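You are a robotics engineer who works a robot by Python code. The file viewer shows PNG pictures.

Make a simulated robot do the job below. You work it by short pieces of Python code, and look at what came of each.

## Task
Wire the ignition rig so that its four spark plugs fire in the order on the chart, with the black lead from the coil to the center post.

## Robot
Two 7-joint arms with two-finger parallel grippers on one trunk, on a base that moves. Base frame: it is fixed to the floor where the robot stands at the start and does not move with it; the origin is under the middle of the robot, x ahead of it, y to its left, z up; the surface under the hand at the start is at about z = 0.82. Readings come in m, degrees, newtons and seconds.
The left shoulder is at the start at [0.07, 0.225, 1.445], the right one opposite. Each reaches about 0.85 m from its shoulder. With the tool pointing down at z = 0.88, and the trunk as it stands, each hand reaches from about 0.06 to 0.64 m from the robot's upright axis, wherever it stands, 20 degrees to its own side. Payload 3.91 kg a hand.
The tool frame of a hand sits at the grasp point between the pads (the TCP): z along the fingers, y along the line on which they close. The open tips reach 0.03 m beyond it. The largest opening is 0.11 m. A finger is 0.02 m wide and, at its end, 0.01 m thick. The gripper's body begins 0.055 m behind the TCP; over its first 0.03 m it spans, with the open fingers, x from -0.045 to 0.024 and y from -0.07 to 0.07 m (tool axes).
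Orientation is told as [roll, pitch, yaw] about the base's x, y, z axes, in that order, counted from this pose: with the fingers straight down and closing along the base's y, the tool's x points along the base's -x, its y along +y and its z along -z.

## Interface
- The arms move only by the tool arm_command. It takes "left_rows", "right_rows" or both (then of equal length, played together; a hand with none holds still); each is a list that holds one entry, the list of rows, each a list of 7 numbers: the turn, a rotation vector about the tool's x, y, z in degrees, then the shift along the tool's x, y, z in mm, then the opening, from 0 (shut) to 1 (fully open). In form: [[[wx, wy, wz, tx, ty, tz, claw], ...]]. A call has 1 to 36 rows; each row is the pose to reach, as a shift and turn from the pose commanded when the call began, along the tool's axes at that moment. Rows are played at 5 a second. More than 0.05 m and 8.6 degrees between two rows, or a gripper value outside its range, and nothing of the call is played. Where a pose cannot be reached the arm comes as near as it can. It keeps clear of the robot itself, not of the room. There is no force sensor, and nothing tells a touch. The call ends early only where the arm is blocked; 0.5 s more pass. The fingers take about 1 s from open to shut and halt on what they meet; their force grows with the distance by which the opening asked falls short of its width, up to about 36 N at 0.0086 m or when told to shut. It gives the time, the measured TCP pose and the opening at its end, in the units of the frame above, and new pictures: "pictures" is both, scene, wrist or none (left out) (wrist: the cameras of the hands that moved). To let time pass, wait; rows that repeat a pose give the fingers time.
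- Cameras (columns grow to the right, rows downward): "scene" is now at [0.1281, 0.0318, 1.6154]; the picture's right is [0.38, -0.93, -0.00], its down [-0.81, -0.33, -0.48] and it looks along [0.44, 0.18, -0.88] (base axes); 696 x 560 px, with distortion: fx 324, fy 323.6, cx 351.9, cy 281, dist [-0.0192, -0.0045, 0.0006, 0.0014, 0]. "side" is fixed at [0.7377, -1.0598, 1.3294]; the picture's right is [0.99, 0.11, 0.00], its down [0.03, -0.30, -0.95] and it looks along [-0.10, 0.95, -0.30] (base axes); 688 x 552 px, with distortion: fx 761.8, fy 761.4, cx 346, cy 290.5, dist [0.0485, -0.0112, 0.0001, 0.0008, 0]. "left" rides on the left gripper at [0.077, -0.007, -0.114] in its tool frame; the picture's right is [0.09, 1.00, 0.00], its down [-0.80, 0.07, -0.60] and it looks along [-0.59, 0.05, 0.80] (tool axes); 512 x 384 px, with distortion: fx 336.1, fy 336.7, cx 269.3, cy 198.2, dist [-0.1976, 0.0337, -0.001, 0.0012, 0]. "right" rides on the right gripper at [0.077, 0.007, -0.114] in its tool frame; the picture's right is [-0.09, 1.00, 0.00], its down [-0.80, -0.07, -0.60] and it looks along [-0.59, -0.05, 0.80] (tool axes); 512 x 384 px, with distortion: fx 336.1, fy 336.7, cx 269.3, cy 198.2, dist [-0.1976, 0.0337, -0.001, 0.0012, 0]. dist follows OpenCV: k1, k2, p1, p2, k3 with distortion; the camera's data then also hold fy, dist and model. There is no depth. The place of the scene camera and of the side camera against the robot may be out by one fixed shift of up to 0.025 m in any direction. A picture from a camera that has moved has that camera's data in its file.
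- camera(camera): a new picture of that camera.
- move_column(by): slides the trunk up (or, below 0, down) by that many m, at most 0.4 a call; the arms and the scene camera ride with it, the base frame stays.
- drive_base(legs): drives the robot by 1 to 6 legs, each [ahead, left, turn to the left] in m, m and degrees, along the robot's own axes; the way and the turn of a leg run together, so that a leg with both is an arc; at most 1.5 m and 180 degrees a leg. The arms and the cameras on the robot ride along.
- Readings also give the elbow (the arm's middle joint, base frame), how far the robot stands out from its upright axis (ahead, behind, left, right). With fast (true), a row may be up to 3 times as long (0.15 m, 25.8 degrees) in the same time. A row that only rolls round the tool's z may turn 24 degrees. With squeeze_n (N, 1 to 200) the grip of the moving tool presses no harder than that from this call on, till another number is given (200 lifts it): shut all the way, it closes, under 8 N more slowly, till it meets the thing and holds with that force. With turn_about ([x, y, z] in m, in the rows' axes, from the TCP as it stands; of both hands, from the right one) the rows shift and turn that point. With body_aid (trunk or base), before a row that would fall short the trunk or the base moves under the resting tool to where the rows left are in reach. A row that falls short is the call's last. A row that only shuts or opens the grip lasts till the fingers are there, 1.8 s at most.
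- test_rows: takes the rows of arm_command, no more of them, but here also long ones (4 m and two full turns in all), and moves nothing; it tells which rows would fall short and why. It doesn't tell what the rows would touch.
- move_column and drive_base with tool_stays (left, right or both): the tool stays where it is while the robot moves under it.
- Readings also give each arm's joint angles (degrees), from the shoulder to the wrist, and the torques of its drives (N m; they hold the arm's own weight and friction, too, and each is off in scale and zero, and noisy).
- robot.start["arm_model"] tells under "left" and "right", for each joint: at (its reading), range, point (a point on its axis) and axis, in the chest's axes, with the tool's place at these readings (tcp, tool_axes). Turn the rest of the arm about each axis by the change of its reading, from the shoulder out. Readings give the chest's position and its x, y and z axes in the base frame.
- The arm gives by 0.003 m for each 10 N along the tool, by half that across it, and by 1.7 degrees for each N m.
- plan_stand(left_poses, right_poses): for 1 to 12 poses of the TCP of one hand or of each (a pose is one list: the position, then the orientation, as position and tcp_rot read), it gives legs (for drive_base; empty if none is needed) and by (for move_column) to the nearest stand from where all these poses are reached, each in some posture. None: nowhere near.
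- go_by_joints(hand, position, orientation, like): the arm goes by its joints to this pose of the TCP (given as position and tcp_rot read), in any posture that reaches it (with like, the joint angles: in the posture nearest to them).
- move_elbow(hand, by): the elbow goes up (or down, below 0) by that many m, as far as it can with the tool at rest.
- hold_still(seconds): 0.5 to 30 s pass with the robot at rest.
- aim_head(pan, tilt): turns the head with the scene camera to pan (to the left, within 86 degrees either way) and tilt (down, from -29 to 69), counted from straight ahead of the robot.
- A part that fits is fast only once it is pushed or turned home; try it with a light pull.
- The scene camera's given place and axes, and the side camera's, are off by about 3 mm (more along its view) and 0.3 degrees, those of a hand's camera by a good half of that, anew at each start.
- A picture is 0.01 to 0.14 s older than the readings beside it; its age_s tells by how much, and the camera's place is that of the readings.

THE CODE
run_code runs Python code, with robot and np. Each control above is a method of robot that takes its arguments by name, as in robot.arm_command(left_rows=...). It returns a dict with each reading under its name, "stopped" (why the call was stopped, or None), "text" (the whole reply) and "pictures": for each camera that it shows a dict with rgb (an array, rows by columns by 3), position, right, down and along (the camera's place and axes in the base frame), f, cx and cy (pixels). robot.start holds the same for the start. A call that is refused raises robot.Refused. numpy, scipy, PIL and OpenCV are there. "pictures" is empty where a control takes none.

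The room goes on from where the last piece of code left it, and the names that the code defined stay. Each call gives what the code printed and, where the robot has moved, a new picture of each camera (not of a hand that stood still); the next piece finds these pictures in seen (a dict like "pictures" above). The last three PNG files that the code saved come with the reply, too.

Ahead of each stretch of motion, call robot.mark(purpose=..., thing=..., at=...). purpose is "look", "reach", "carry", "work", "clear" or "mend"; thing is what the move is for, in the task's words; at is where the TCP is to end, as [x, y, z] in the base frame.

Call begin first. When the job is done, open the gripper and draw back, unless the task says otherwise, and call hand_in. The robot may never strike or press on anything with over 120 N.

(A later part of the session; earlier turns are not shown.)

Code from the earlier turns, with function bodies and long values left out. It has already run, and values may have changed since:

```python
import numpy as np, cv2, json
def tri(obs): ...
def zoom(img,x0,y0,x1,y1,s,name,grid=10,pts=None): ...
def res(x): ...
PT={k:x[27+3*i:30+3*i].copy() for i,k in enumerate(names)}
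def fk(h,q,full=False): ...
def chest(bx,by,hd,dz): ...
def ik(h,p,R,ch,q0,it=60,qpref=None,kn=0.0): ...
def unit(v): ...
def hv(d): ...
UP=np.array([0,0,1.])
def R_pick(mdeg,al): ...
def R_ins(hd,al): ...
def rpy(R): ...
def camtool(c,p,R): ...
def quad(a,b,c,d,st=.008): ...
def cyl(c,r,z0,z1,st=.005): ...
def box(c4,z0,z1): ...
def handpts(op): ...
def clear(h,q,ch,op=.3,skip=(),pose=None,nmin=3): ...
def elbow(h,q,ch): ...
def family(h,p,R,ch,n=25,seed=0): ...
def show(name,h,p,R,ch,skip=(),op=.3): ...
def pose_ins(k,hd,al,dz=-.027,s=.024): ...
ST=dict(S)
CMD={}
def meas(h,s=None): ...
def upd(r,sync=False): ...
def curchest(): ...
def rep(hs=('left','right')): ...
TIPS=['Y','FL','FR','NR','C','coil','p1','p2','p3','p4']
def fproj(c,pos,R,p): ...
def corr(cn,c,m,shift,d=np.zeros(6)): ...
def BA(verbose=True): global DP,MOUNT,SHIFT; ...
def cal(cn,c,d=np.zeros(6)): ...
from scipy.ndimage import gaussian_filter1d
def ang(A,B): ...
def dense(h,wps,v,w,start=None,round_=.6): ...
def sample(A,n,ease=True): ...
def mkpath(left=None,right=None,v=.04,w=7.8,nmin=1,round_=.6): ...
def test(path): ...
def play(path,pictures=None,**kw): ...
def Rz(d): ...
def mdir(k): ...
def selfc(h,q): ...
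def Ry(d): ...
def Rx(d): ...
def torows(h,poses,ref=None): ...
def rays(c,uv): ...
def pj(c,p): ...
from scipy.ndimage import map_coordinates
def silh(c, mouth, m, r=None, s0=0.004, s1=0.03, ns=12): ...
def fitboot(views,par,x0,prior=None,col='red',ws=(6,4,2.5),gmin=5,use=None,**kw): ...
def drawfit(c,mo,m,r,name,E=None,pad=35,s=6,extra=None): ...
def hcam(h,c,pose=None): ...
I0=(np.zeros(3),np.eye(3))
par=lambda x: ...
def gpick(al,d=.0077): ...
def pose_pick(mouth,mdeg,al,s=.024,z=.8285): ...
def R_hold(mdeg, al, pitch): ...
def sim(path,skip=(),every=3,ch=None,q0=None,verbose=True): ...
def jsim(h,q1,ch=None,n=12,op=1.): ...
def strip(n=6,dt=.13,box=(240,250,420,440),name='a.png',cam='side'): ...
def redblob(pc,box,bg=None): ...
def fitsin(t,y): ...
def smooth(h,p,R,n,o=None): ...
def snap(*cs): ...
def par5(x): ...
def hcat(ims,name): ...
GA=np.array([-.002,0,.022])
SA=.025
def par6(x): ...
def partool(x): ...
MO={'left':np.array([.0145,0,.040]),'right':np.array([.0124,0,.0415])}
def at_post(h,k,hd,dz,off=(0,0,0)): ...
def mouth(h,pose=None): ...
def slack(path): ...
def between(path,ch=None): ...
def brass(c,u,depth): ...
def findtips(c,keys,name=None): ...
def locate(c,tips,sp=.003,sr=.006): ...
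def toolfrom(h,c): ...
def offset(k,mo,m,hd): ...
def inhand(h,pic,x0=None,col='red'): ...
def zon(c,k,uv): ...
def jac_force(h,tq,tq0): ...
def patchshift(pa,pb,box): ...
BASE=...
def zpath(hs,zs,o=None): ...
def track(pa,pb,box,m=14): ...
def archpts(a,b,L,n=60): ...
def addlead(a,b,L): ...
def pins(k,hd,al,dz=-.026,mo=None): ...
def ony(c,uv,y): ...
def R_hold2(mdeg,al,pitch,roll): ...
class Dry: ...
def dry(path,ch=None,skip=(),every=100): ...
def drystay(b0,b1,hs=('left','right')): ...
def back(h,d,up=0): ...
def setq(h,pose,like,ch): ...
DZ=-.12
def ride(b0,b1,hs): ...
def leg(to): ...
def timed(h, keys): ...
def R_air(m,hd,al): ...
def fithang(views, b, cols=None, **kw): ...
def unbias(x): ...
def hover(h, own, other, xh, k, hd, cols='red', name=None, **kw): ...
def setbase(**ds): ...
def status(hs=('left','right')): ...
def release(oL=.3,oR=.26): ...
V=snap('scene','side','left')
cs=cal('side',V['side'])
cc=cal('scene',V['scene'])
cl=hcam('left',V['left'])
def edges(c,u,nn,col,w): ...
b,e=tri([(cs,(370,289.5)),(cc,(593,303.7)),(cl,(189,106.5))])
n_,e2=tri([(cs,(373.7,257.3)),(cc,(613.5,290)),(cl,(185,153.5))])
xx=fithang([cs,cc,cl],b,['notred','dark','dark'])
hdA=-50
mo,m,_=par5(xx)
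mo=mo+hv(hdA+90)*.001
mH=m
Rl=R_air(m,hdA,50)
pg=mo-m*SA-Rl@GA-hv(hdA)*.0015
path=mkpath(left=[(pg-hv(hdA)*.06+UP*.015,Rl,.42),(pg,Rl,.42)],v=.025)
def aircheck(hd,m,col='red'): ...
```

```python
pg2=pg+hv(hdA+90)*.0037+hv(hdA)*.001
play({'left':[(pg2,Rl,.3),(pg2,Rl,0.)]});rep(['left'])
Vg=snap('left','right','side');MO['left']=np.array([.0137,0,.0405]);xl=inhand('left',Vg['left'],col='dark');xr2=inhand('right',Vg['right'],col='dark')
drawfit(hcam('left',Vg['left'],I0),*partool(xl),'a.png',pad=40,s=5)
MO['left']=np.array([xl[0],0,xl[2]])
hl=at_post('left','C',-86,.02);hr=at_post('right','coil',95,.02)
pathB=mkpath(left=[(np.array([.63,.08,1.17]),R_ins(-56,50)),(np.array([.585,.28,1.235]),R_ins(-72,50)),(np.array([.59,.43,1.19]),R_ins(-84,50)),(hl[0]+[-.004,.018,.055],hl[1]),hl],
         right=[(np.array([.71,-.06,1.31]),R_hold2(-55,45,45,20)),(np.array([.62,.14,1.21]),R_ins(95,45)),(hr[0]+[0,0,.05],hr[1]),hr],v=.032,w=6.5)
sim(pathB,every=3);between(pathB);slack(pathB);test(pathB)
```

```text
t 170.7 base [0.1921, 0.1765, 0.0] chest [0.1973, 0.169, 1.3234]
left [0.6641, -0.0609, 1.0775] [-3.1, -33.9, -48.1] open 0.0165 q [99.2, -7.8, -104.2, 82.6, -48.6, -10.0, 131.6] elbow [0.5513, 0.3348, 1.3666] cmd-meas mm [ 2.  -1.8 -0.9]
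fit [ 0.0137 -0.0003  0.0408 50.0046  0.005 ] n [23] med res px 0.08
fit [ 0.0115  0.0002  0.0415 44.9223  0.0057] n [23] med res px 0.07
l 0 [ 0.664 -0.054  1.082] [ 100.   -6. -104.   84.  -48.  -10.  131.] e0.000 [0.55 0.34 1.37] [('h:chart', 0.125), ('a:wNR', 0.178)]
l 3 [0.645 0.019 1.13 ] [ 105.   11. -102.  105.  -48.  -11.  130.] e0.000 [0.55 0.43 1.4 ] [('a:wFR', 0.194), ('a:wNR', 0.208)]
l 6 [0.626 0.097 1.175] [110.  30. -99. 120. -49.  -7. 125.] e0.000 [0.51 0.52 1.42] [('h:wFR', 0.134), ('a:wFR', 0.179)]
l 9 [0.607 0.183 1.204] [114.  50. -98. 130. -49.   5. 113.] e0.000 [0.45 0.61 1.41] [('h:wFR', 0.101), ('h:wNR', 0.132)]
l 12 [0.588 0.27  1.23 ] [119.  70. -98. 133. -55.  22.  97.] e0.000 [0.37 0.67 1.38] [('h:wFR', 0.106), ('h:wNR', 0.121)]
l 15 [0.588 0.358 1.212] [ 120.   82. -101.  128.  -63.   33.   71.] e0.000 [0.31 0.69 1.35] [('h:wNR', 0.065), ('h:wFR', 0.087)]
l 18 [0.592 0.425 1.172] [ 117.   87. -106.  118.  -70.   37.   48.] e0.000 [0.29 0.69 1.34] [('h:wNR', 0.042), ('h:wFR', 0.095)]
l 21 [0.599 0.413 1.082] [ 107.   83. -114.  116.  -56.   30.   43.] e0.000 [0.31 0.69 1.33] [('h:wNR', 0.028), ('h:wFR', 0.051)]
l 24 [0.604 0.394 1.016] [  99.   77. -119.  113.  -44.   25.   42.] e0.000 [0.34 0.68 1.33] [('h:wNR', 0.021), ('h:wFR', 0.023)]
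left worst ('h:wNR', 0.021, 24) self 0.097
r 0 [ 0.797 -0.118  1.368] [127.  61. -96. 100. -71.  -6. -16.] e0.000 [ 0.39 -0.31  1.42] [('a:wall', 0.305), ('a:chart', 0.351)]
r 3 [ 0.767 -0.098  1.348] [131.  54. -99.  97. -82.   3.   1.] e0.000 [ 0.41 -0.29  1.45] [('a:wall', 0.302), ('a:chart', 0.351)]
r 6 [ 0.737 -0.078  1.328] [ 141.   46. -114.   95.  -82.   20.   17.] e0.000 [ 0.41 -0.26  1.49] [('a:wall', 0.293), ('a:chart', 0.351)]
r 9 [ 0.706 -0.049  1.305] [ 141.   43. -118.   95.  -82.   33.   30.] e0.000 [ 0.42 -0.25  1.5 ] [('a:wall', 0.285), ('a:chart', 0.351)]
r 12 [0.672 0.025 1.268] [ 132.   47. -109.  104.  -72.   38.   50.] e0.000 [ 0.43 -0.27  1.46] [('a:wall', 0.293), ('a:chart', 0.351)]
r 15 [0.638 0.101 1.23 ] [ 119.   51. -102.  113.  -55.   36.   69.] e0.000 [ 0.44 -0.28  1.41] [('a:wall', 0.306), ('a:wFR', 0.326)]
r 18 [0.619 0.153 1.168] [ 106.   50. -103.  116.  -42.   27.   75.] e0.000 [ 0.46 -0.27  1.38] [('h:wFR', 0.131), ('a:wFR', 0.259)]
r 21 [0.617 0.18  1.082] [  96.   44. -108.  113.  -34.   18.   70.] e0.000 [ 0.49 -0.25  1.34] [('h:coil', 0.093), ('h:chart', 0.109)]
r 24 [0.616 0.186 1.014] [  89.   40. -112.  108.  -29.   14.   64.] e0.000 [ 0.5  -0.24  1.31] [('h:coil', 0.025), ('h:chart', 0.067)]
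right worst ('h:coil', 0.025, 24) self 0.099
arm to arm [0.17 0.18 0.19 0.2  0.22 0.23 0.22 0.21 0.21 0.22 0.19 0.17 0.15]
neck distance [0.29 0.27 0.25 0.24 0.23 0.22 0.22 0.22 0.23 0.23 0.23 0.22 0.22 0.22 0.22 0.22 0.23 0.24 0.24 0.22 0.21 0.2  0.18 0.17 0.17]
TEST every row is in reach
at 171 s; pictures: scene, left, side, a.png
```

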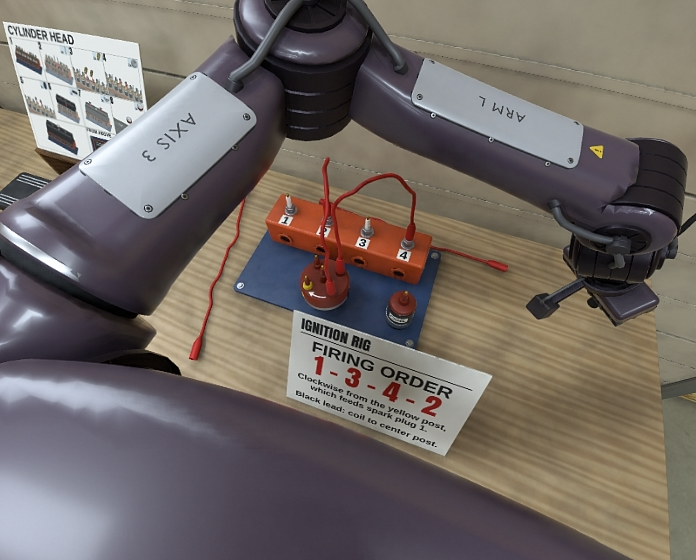

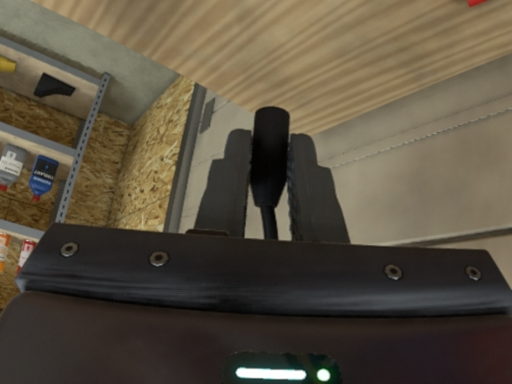

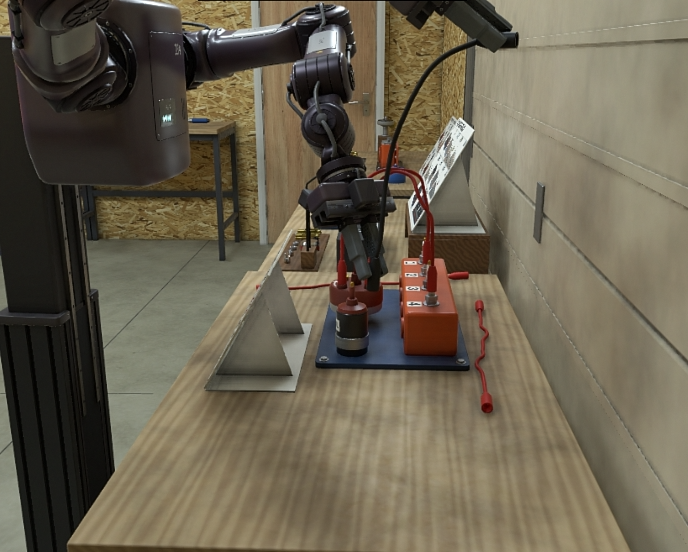

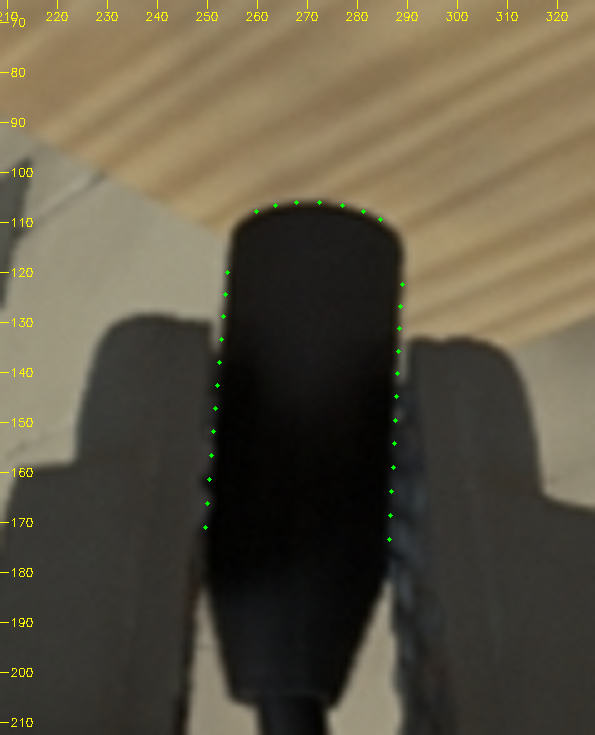

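```python
V=snap('left','side');hcat([zoom(Vg['left']['rgb'],215,95,325,240,5,None),zoom(V['left']['rgb'],215,95,325,240,5,None),zoom(V['side']['rgb'],345,235,400,305,10,None)],'a.png')
```

```text
at 171 s; pictures: a.png
```

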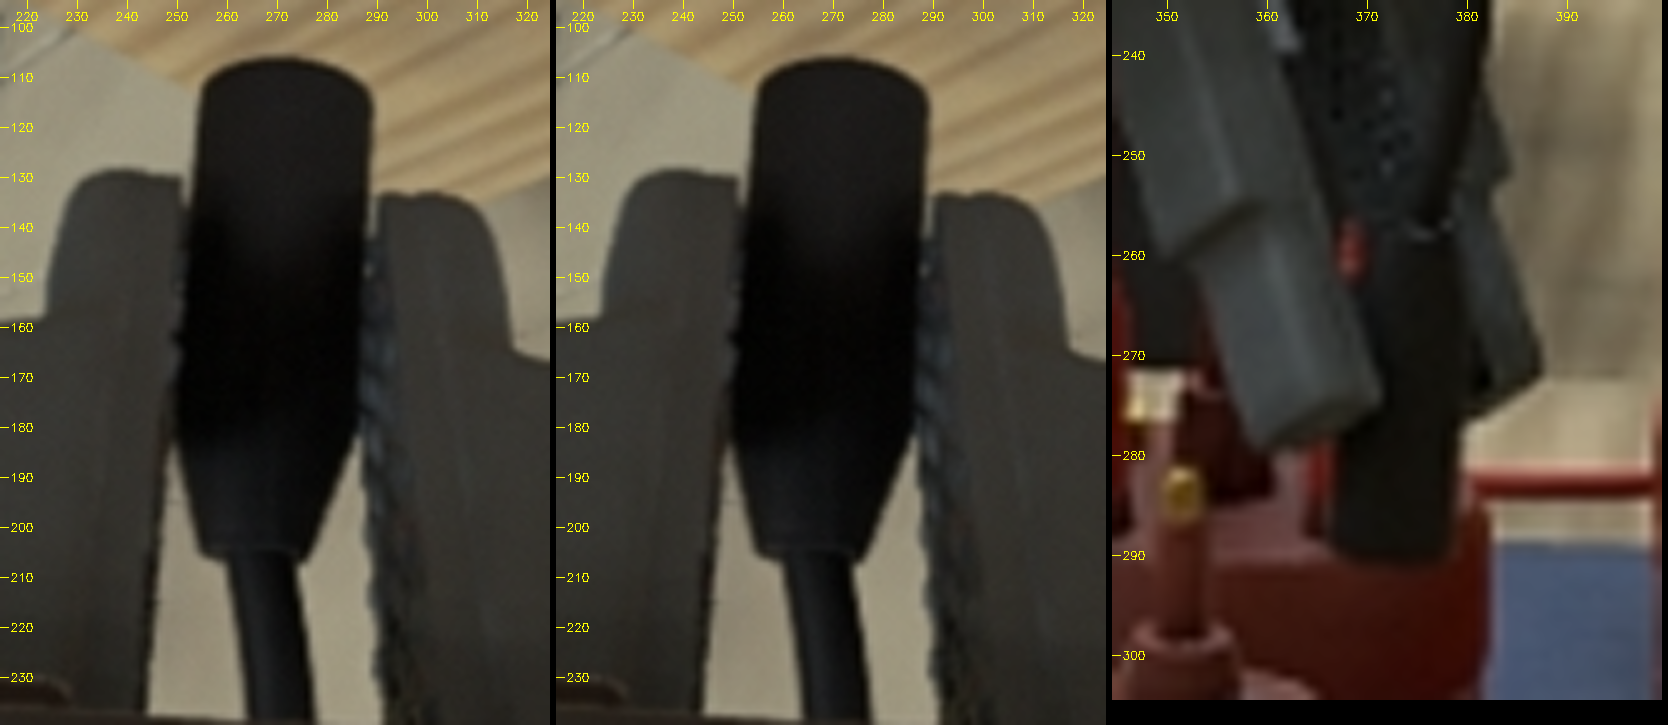

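```python
robot.mark(purpose='carry',thing='black lead to the center post and the coil',at=list(hl[0]))
play(pathB);rep()
```

```text
t 176.9 base [0.1921, 0.1765, 0.0] chest [0.197, 0.1724, 1.3244]
left [0.6029, 0.395, 1.0144] [-0.2, -40.0, -85.9] open 0.0165 q [98.1, 77.6, -118.5, 114.0, -44.3, 24.1, 42.7] elbow [0.3415, 0.6863, 1.327] cmd-meas mm [ 1.2 -1.3  1.2]
right [0.6161, 0.1849, 1.0152] [-0.3, -45.0, 95.3] open 0.0157 q [91.5, 40.9, -115.2, 109.2, -26.6, 14.3, 64.5] elbow [0.5003, -0.2344, 1.3207] cmd-meas mm [-0.1  1.3 -1.1]
at 177 s; pictures: scene, right, left, side
```

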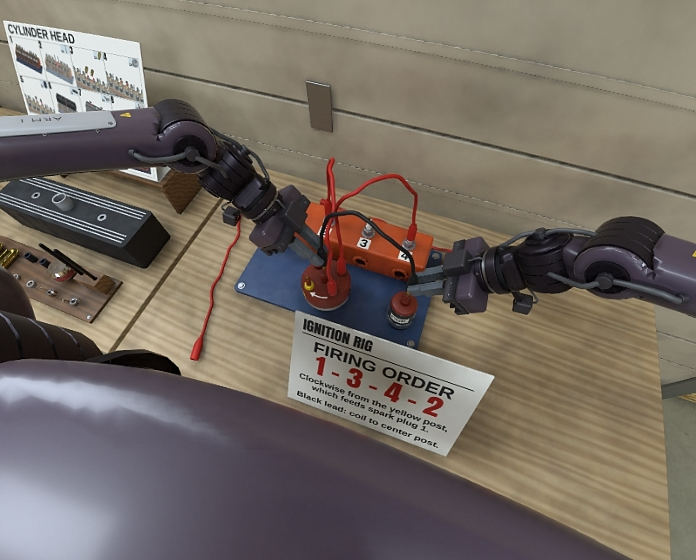

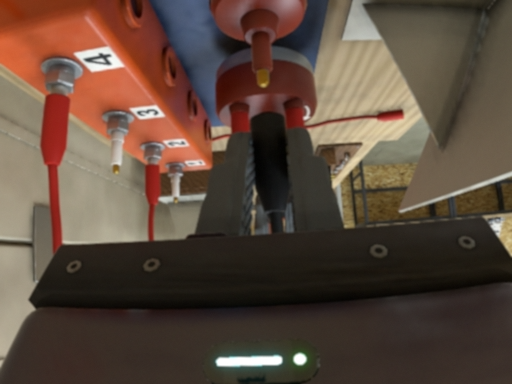

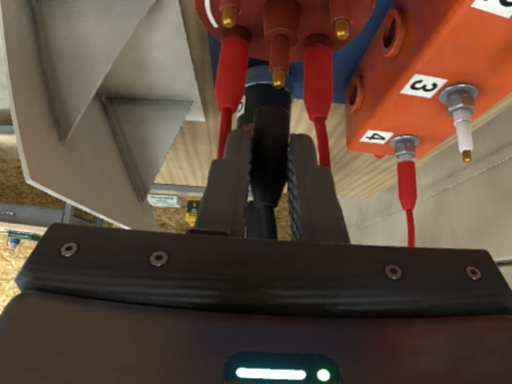

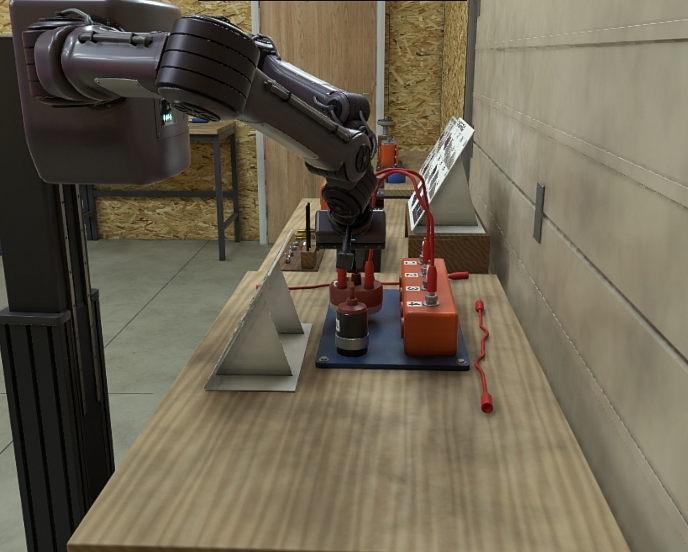

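```python
V=dict(seen);cl=hcam('left',V['left']);cr=hcam('right',V['right'])
tl=findtips(cl,['C','Y','FL','p3']);tr=findtips(cr,['coil','p3','p1'])
zoom(V['left']['rgb'],200,0,490,240,4,'a.png',pts=np.array(list(tl.values())))
zoom(V['right']['rgb'],30,0,320,240,4,'b.png',pts=np.array(list(tr.values())))
zoom(V['scene']['rgb'],285,195,440,330,7,'c.png');
```

```text
C [274.6  79.5] [278.3  78.3] area 1.62
  Y [224.1  17.1] [228.3  17.9] area 1.65
  FL [338.2  29.1] [340.9  29.8] area 1.75
  p3 [464.9 155.3] [466.5 156.1] area 1.24
  coil [264.4  82.5] [262.7  77.3] area 1.78
  p3 [116.2 172.5] [115.4 168.6] area 0.64
at 177 s; pictures: a.png, b.png, c.png
```

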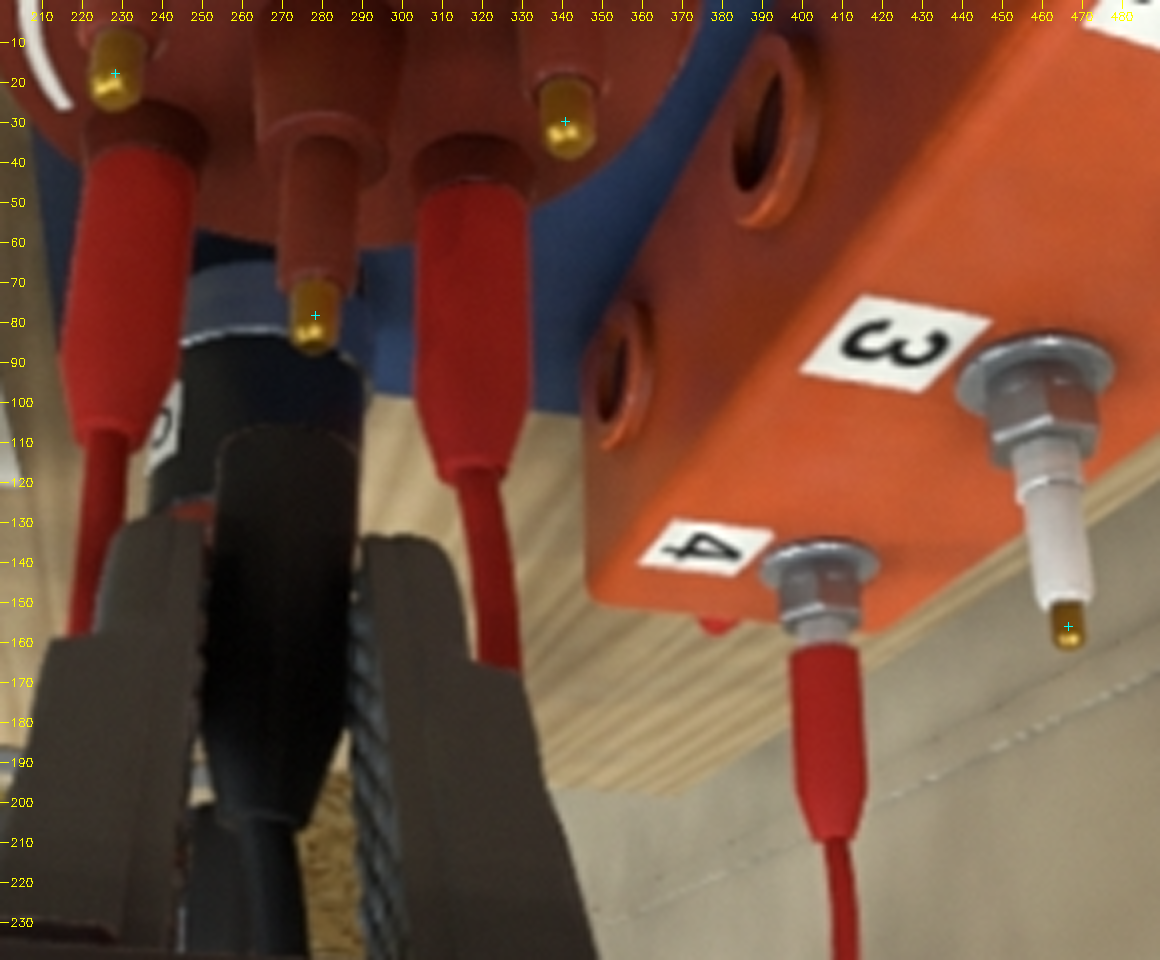

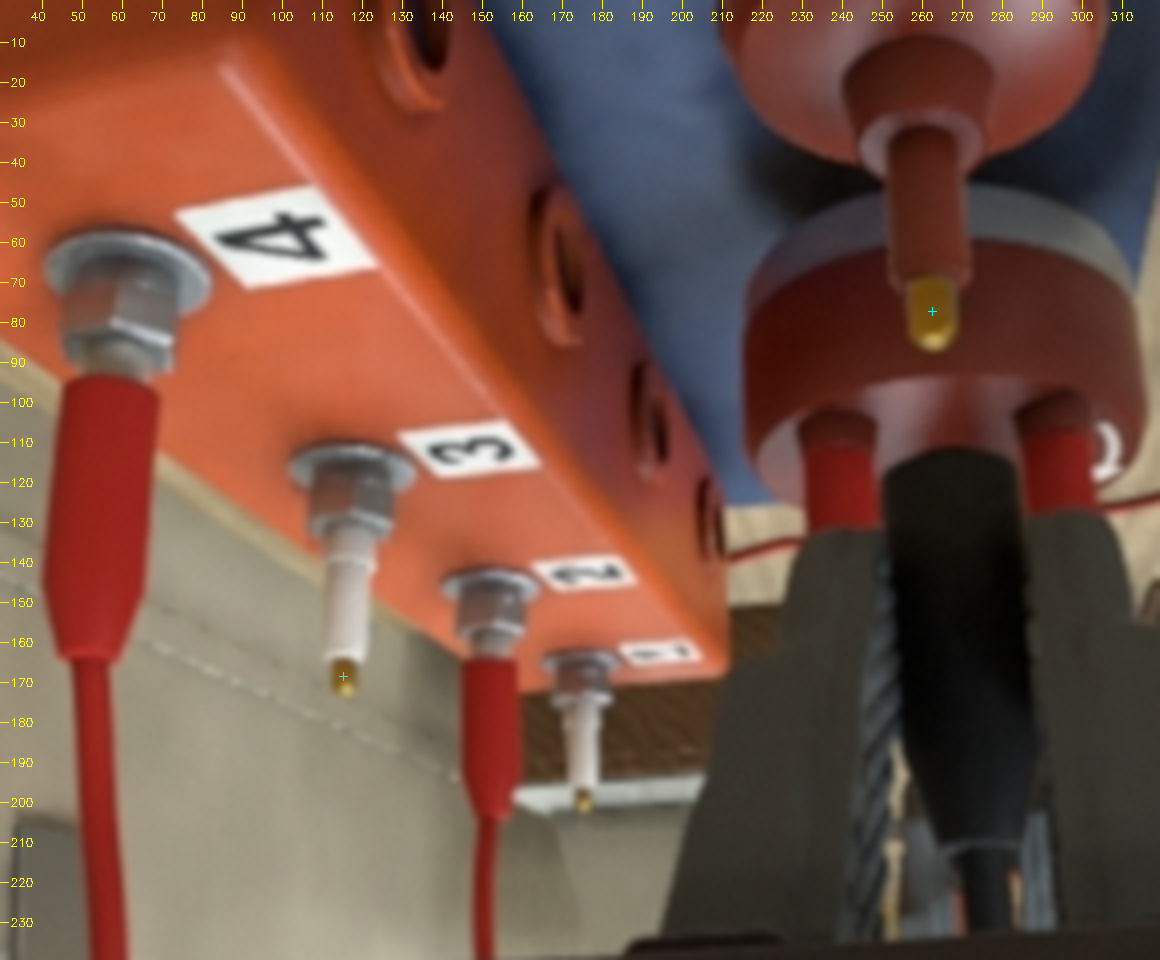

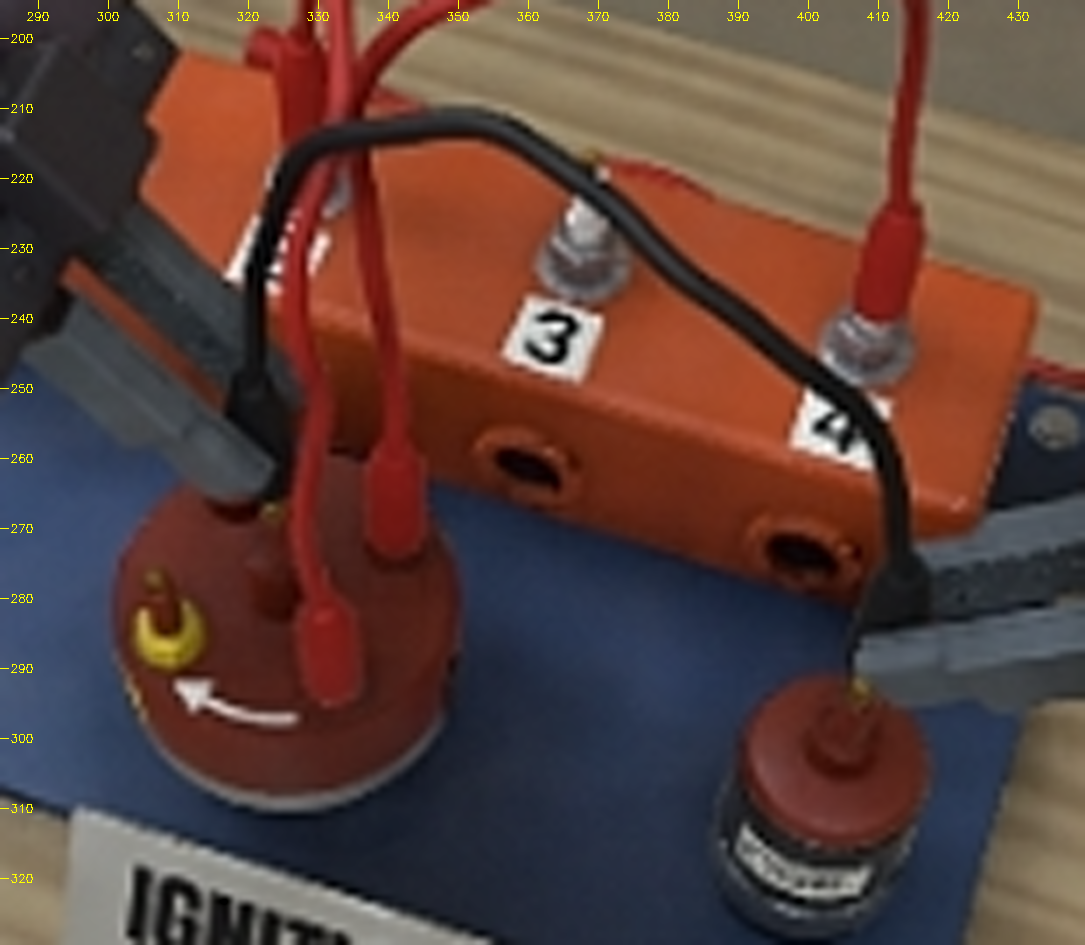

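```python
for k in TIPS: PT[k+'N']=PT[k]+UP*.0212
tl.update(NRN=(226.8,109.8),FRN=(317.7,118.8),p4N=(409.3,208.8));tr.update(p1=(175.5,199.3),p4N=(52.3,163.3),p2N=(151.5,203.5))
cl2=locate(cl,tl);cr2=locate(cr,tr)
cc2=locate(cal('scene',V['scene']),dict(C=(323.7,268),Y=(306.5,277.5),coil=(407.3,293.5),p3=(369.3,217.3),p4N=(413.5,224.3),FRN=(341.3,259.5),NRN=(330.5,281)))
dL=hover('left',cl2,None,xl,'C',-86);dR=hover('right',cr2,None,xr2,'coil',95)
print('necks expected in scene',pj(cc2,PT['C']+dL+UP*.047),pj(cc2,PT['coil']+dR+UP*.047))
zoom(V['scene']['rgb'],300,230,430,310,10,'c.png',pts=np.vstack([pj(cc2,PT[k]+d+UP*z) for k,d in(('C',dL),('coil',dR)) for z in(0,.047)]));
```

```text
locate [-0.4  2.1  0.2] [-0.45  0.28 -0.4 ] sd [0.8 0.8 1.1] {'C': [-0.3, 0.8], 'Y': [-0.1, -0.4], 'FL': [0.2, -0.2], 'p3': [0.3, -1.4], 'NRN': [0.6, 0.5], 'FRN': [-0.0, -0.3], 'p4N': [-0.9, 0.7]}
locate [-0.2 -3.2  6.1] [-0.29 -0.48  0.4 ] sd [0.8 0.8 0.8] {'coil': [-0.1, -0.2], 'p3': [0.5, -1.3], 'p1': [-0.4, -0.4], 'p4N': [-0.4, 0.9], 'p2N': [0.4, 0.9]}
locate [1.1 0.2 0.9] [ 0.04 -0.01  0.01] sd [2.2 2.3 2.1] {'C': [-0.2, -0.6], 'Y': [0.3, 0.5], 'coil': [0.1, 0.2], 'p3': [-0.4, 1.1], 'p4N': [0.3, -0.1], 'FRN': [-0.7, -0.7], 'NRN': [0.2, -0.2]}
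C mouth-tip mm: xyz [-2.1  1.4 21.3] depth -1.6 lat -2.0 tilt deg depth 0.4 lat -0.0
coil mouth-tip mm: xyz [-1.  -3.6 25.2] depth -3.5 lat 1.3 tilt deg depth -0.4 lat -0.1
necks expected in scene [[319.5434 248.5242]] [[415.8906 276.092 ]]
at 177 s; pictures: c.png
```

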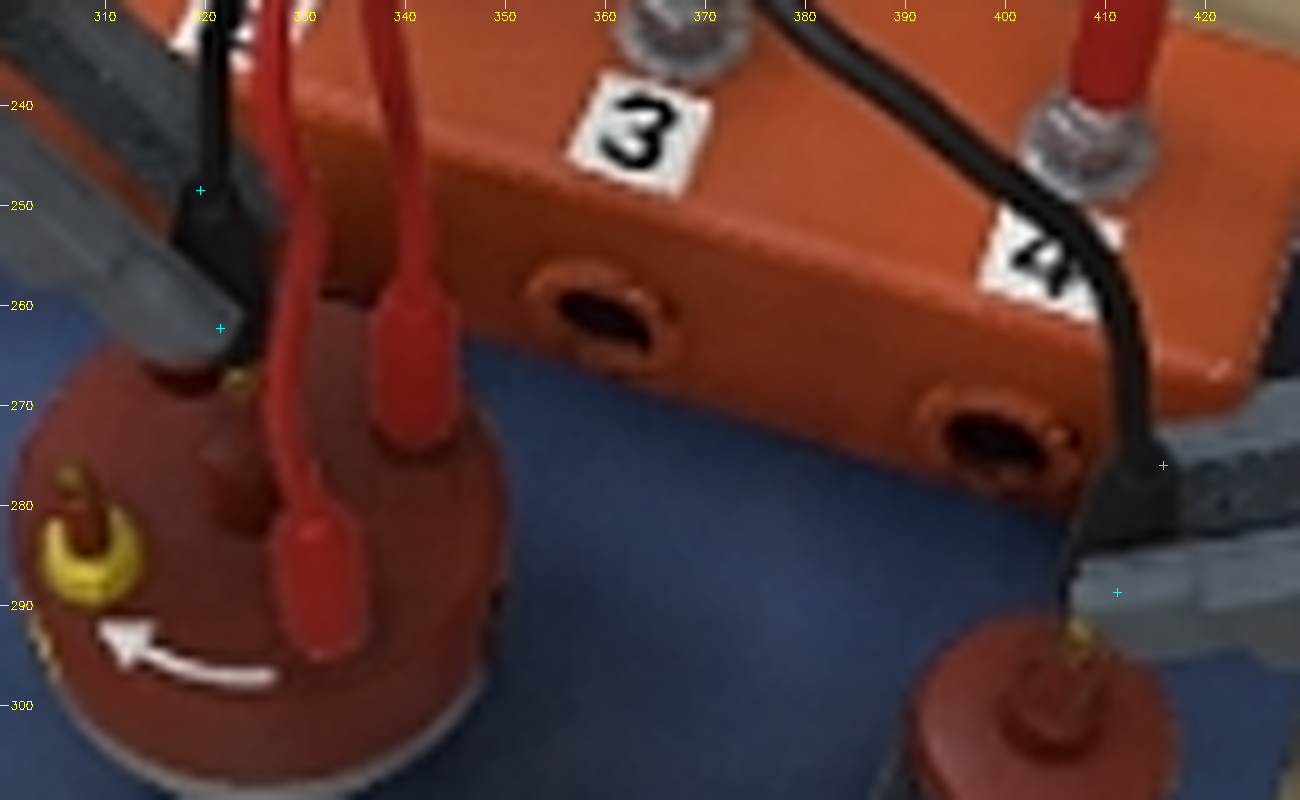

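```python
for k in TIPS: PT[k+'N']=PT[k]+UP*.0197
cl2=locate(cl,tl);cr2=locate(cr,tr)
cc2=locate(cal('scene',V['scene']),dict(C=(323.7,268),Y=(306.5,277.5),coil=(407.3,293.5),p4N=(413.5,224.3),FRN=(341.3,259.5),NRN=(330.5,281)))
dL=hover('left',cl2,None,xl,'C',-86);dR=hover('right',cr2,None,xr2,'coil',95)
for h,c,k,un,us in(('left',cl2,'C',(265.5,205.5),(320.8,248.7)),('right',cr2,'coil',(275.2,211.5),(413.0,275.8))):
    n_,e=tri([(c,un),(cc2,us)]);print(h,'neck-tip',np.round((n_-PT[k])*1e3,1),e)
print('by readings',[np.round((mouth(h,meas(h))[0]-PT[k])*1e3,1) for h,k in(('left','C'),('right','coil'))])
zoom(V['scene']['rgb'],395,260,430,305,22,'c.png',grid=5,pts=np.vstack([pj(cc2,PT[k]+d+UP*z) for k,d in(('coil',dR),) for z in(0,.035,.047)]));
```

```text
locate [-1.1  0.6  0.2] [-0.01  0.05 -0.24] sd [0.7 0.7 1. ] {'C': [-0.3, 1.8], 'Y': [-0.5, 0.2], 'FL': [0.5, 0.2], 'p3': [0.6, -0.6], 'NRN': [0.4, -0.4], 'FRN': [0.1, -1.4], 'p4N': [-0.9, 0.6]}
locate [ 0.2 -2.8  5.1] [-0.15 -0.12  0.37] sd [0.7 0.9 0.7] {'coil': [-0.1, 0.0], 'p3': [0.3, -0.4], 'p1': [-0.3, -0.1], 'p4N': [-0.5, 0.3], 'p2N': [0.5, 0.2]}
locate [ 0.4 -0.   0.6] [ 0.08 -0.05 -0.04] sd [2.1 2.3 2.1] {'C': [-0.2, -0.6], 'Y': [0.3, 0.4], 'coil': [0.1, 0.1], 'p4N': [0.0, 0.2], 'FRN': [-0.7, -0.4], 'NRN': [0.3, 0.1]}
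C mouth-tip mm: xyz [-2.1  0.5 20.2] depth -0.7 lat -2.1 tilt deg depth 0.0 lat 0.2
coil mouth-tip mm: xyz [-0.9 -3.  24.7] depth -2.9 lat 1.1 tilt deg depth -0.2 lat 0.2
left neck-tip [-1.6 -0.4 66.1] [array([1.7, 1.2]), array([-0.2,  0.5])]
right neck-tip [-1.9  0.9 70.3] [array([-0.4,  0.3]), array([-0. ,  0.1])]
by readings [array([-1.3,  1.3, 18.8]), array([ 0.2, -1.3, 21.1])]
at 177 s; pictures: c.png
```

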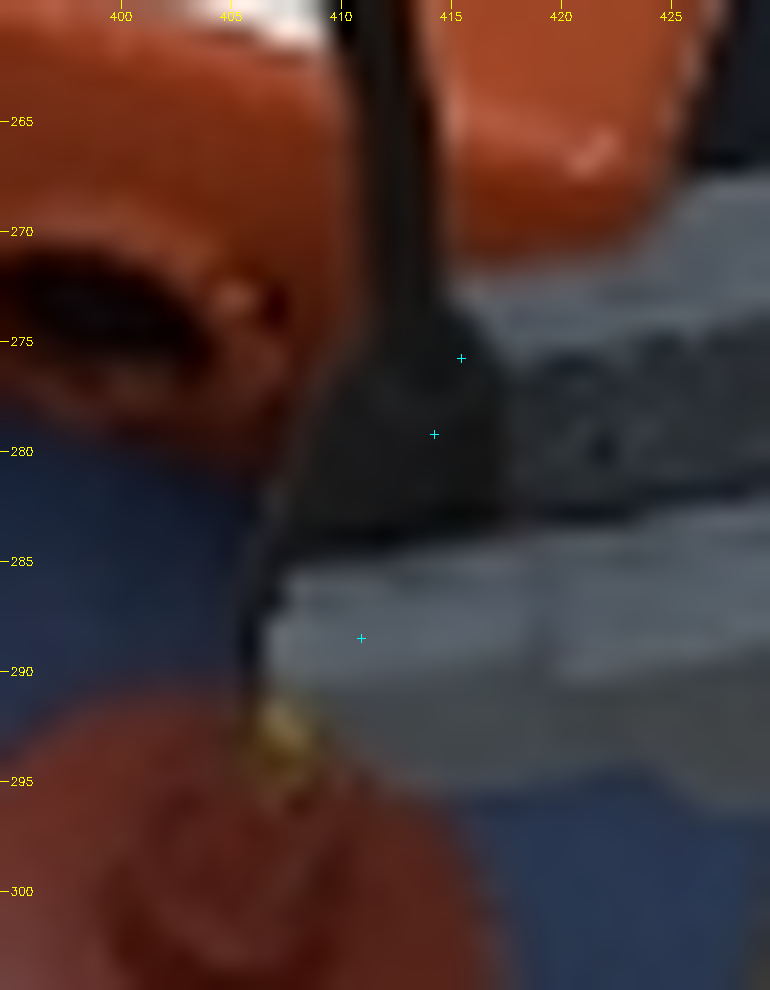

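```python
dL=np.array([-.0020,.0003,.0198]);dR=np.array([-.0011,-.0015,.0238])
setbase(left=dL,right=dR)
robot.mark(purpose='work',thing='push the black lead boots onto the center post and the coil',at=list(BASE['left'][0]-UP*.026))
play(zpath(['left','right'],[.015,.009,.004,-.001,-.007,-.013,-.019,-.024,-.028,-.031,-.034]));status()
Vb=snap('left','right')
hcat([zoom(Vb['left']['rgb'],190,50,360,230,4,None),zoom(Vb['right']['rgb'],190,50,360,230,4,None)],'a.png')
```

```text
left mouth z by readings -25.6 mm force [-2.5  6.4 18.3] open 0.0166
right mouth z by readings -25.2 mm force [-1.3 -4.3 20. ] open 0.0156
at 180 s; pictures: scene, right, left, side, a.png
```

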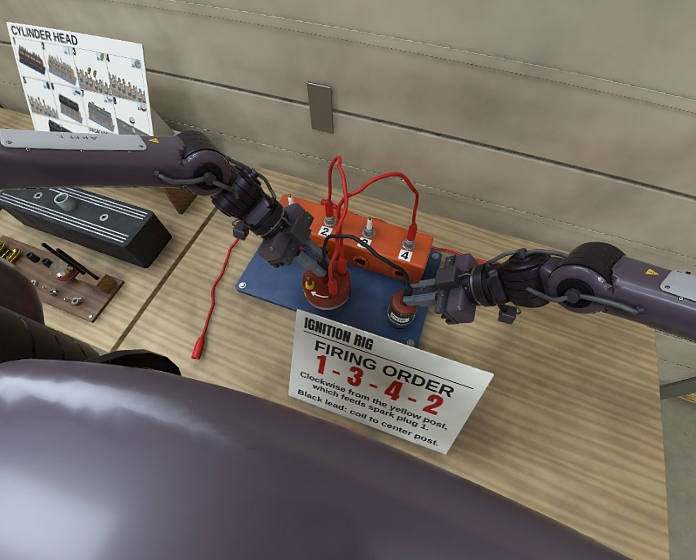

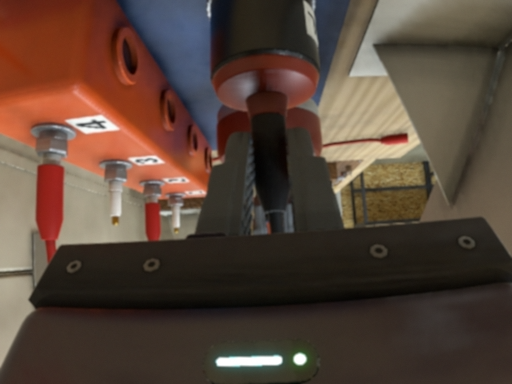

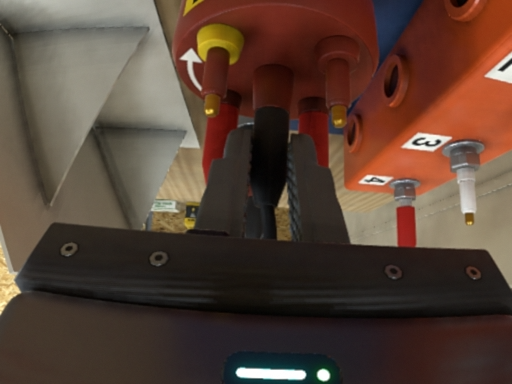

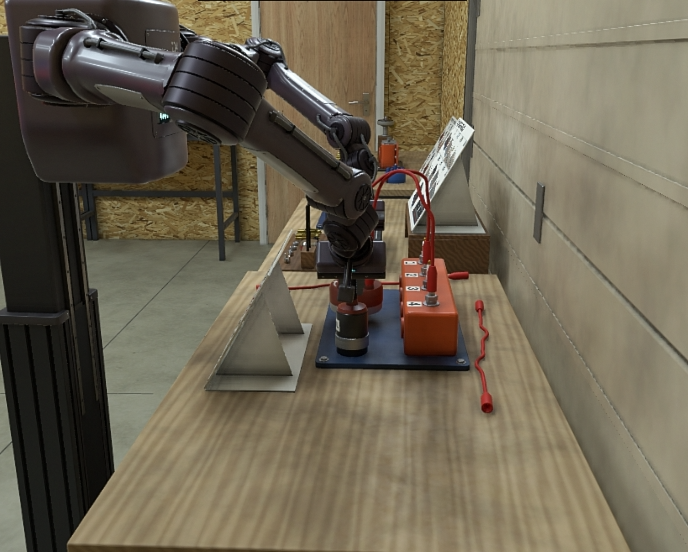

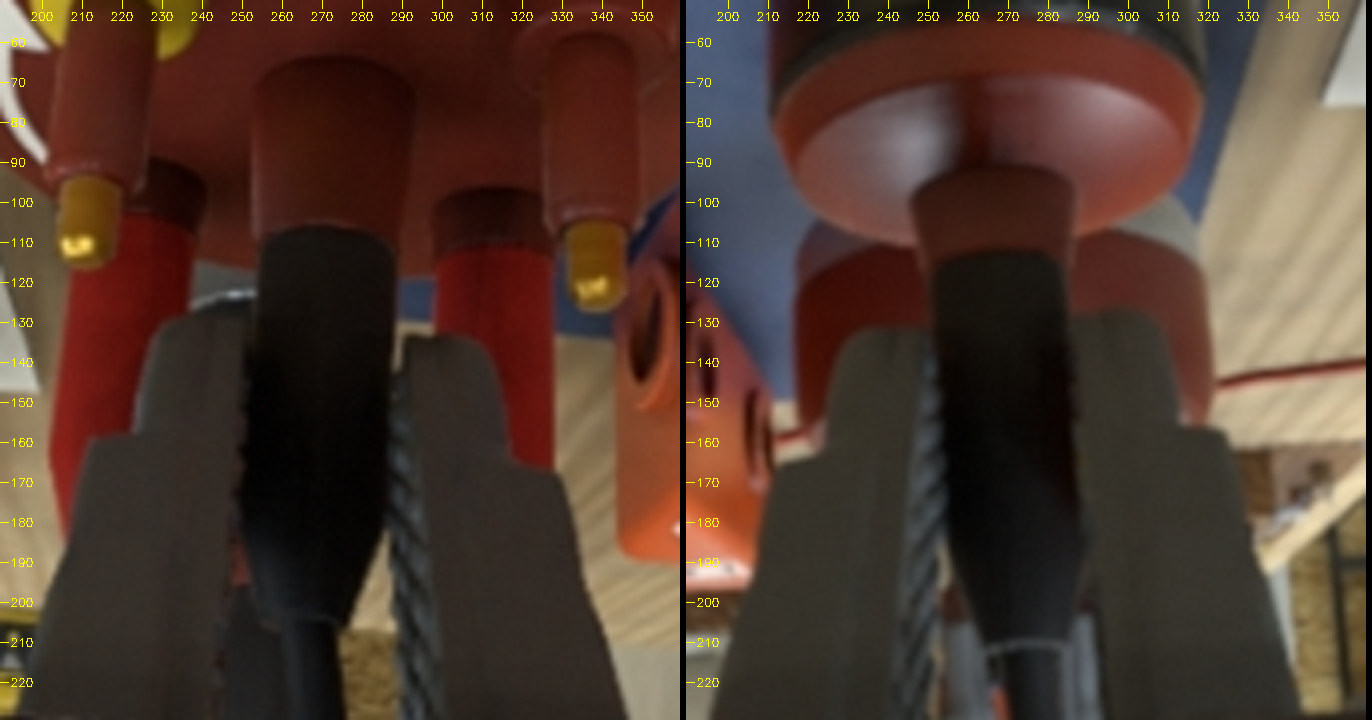

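```python
robot.mark(purpose='work',thing='light pull on the seated black lead boots',at=list(BASE['left'][0]-UP*.021))
play(zpath(['left','right'],[-.029,-.024,-.0215]));status()
Vd=snap('left','right')
print('L collar',track(Vb['left'],Vd['left'],(245,58,300,104)),'R coil',track(Vb['right'],Vd['right'],(215,60,315,108)))
addlead('C','coil',.32)
pC,RC=pose_pick((.8394,.007),-92,40)
for b in[(.311,.2215,8,DZ),(.315,.26,8,DZ),(.315,.24,15,DZ)]:
    ch=chest(*b);print('==',b)
    for n,ps in(('Cr',(pC,RC)),('Cr pre',(pC+[0,0,.05],RC)),('p3',pins('p3',135,40))):
        print(n)
        for q in family('right',*ps,ch,n=24)[-4:]: print('   ',np.round(q),np.round(elbow('right',q,ch),2),'self%.3f'%selfc('right',q),clear('right',q,ch,.3,('table','p3'),nmin=3))
```

```text
left mouth z by readings -25.3 mm force [  3.3  -1.4 -14.6] open 0.0166
right mouth z by readings -24.9 mm force [-0.4  0.  -4.4] open 0.0156
L collar (0.4, 0.4, 0.96) R coil (-0.4, 0.0, 0.99)
C coil top 1.0925308836633632
== (0.311, 0.2215, 8, -0.12)
Cr
    [  25.   16.  -37.   69.  -17. -107.  -39.] [ 0.56 -0.04  1.07] self-0.001 [('h:block', 0.044), ('a:block', 0.045), ('a:chart', 0.049)]
    [  27.   18.  -45.   70.    4. -107.  -54.] [ 0.57 -0.05  1.07] self0.016 [('h:block', 0.044), ('a:block', 0.045), ('a:chart', 0.058)]
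    [  32.   18.  -59.   65.   42. -109.  -83.] [ 0.58 -0.04  1.08] self0.042 [('a:block', 0.032), ('a:p4', 0.037), ('h:block', 0.044)]
    [  78.   -1. -143.   50.  -78.    7.   67.] [0.7  0.07 1.25] self0.094 [('a:wFR', 0.037), ('h:block', 0.044), ('a:block', 0.045)]
Cr pre
    [  87.    2. -142.   62.  -80.    9.   70.] [0.71 0.05 1.3 ] self0.091 [('a:wFR', 0.043), ('h:block', 0.066), ('a:p4', 0.075)]
p3
    [ 65.  13. -75.  56. -82.  26.   1.] [ 0.69 -0.    1.21] self0.117 [('h:wFR', 0.005), ('h:p4', 0.006), ('h:block', 0.034)]
    [  81.   17. -108.   68.  -50.   47.   23.] [ 0.71 -0.02  1.28] self0.120 [('h:wFR', 0.005), ('h:p4', 0.006), ('h:block', 0.035)]
    [  96.   11. -140.   75.   -1.   55.   58.] [0.71 0.   1.34] self0.104 [('h:wFR', 0.005), ('h:p4', 0.006), ('h:block', 0.034)]
== (0.315, 0.26, 8, -0.12)
Cr
    [  22.   19.  -32.   72.  -24. -106.  -36.] [ 0.55 -0.02  1.07] self-0.003 [('a:chart', 0.031), ('h:block', 0.044), ('a:block', 0.045)]
    [  23.   22.  -39.   74.   -2. -106.  -52.] [ 0.55 -0.04  1.07] self0.014 [('a:chart', 0.041), ('h:block', 0.044), ('a:block', 0.045)]
    [  28.   23.  -56.   70.   40. -107.  -83.] [ 0.58 -0.03  1.08] self0.044 [('a:block', 0.032), ('a:p4', 0.036), ('a:wFR', 0.044)]
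    [  80.    5. -142.   57.  -77.    4.   68.] [0.71 0.07 1.26] self0.095 [('a:wFR', 0.042), ('h:block', 0.044), ('a:block', 0.045)]
Cr pre
    [  22.   23.  -35.   82.   -5. -113.  -53.] [ 0.55 -0.04  1.07] self0.012 [('a:chart', 0.047), ('h:block', 0.066), ('a:wFR', 0.069)]
    [  25.   26.  -45.   82.   15. -113.  -66.] [ 0.56 -0.05  1.08] self0.025 [('a:chart', 0.065), ('h:block', 0.066), ('a:wFR', 0.067)]
    [  89.    8. -142.   68.  -79.    5.   70.] [0.72 0.06 1.31] self0.093 [('a:wFR', 0.048), ('h:block', 0.066), ('a:p4', 0.075)]
p3
    [ 64.  20. -75.  63. -82.  26.   1.] [ 0.69 -0.    1.2 ] self0.118 [('h:wFR', 0.005), ('h:p4', 0.006), ('h:block', 0.034)]
    [  82.   23. -110.   74.  -50.   47.   22.] [ 0.71 -0.02  1.28] self0.121 [('h:wFR', 0.005), ('h:p4', 0.006), ('h:block', 0.034)]
    [  98.   16. -142.   80.   -1.   54.   55.] [0.71 0.01 1.35] self0.106 [('h:wFR', 0.005), ('h:p4', 0.006), ('h:block', 0.034)]
== (0.315, 0.24, 15, -0.12)
Cr
    [  15.   24.  -28.   79.  -13. -108.  -42.] [ 0.56 -0.04  1.06] self0.002 [('h:block', 0.044), ('a:block', 0.045), ('a:chart', 0.047)]
    [  17.   26.  -36.   79.    6. -108.  -56.] [ 0.57 -0.05  1.07] self0.017 [('h:block', 0.044), ('a:block', 0.045), ('a:chart', 0.06)]
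    [  23.   29.  -51.   76.   40. -110.  -80.] [ 0.59 -0.05  1.08] self0.038 [('a:block', 0.035), ('a:p4', 0.041), ('h:block', 0.044)]
    [  82.   13. -141.   65.  -77.    2.   73.] [0.74 0.06 1.27] self0.095 [('a:wFR', 0.043), ('h:block', 0.044), ('a:block', 0.045)]
Cr pre
    [  91.   15. -143.   75.  -78.    5.   76.] [0.74 0.05 1.31] self0.093 [('a:wFR', 0.048), ('h:block', 0.066), ('a:p4', 0.075)]
p3
    [ 58.  28. -66.  71. -82.  21.   5.] [ 0.7  -0.02  1.19] self0.116 [('h:wFR', 0.005), ('h:p4', 0.006), ('h:block', 0.034)]
    [  82.   32. -110.   81.  -46.   44.   27.] [ 0.73 -0.03  1.28] self0.119 [('h:wFR', 0.005), ('h:p4', 0.006), ('h:block', 0.034)]
    [  94.   28. -131.   84.  -19.   49.   44.] [ 0.74 -0.01  1.33] self0.113 [('h:wFR', 0.005), ('h:p4', 0.006), ('h:block', 0.034)]
    [  99.   24. -142.   85.   -3.   50.   54.] [0.74 0.   1.36] self0.107 [('h:wFR', 0.005), ('h:p4', 0.006), ('h:block', 0.034)]
at 180 s; pictures: scene, side
```

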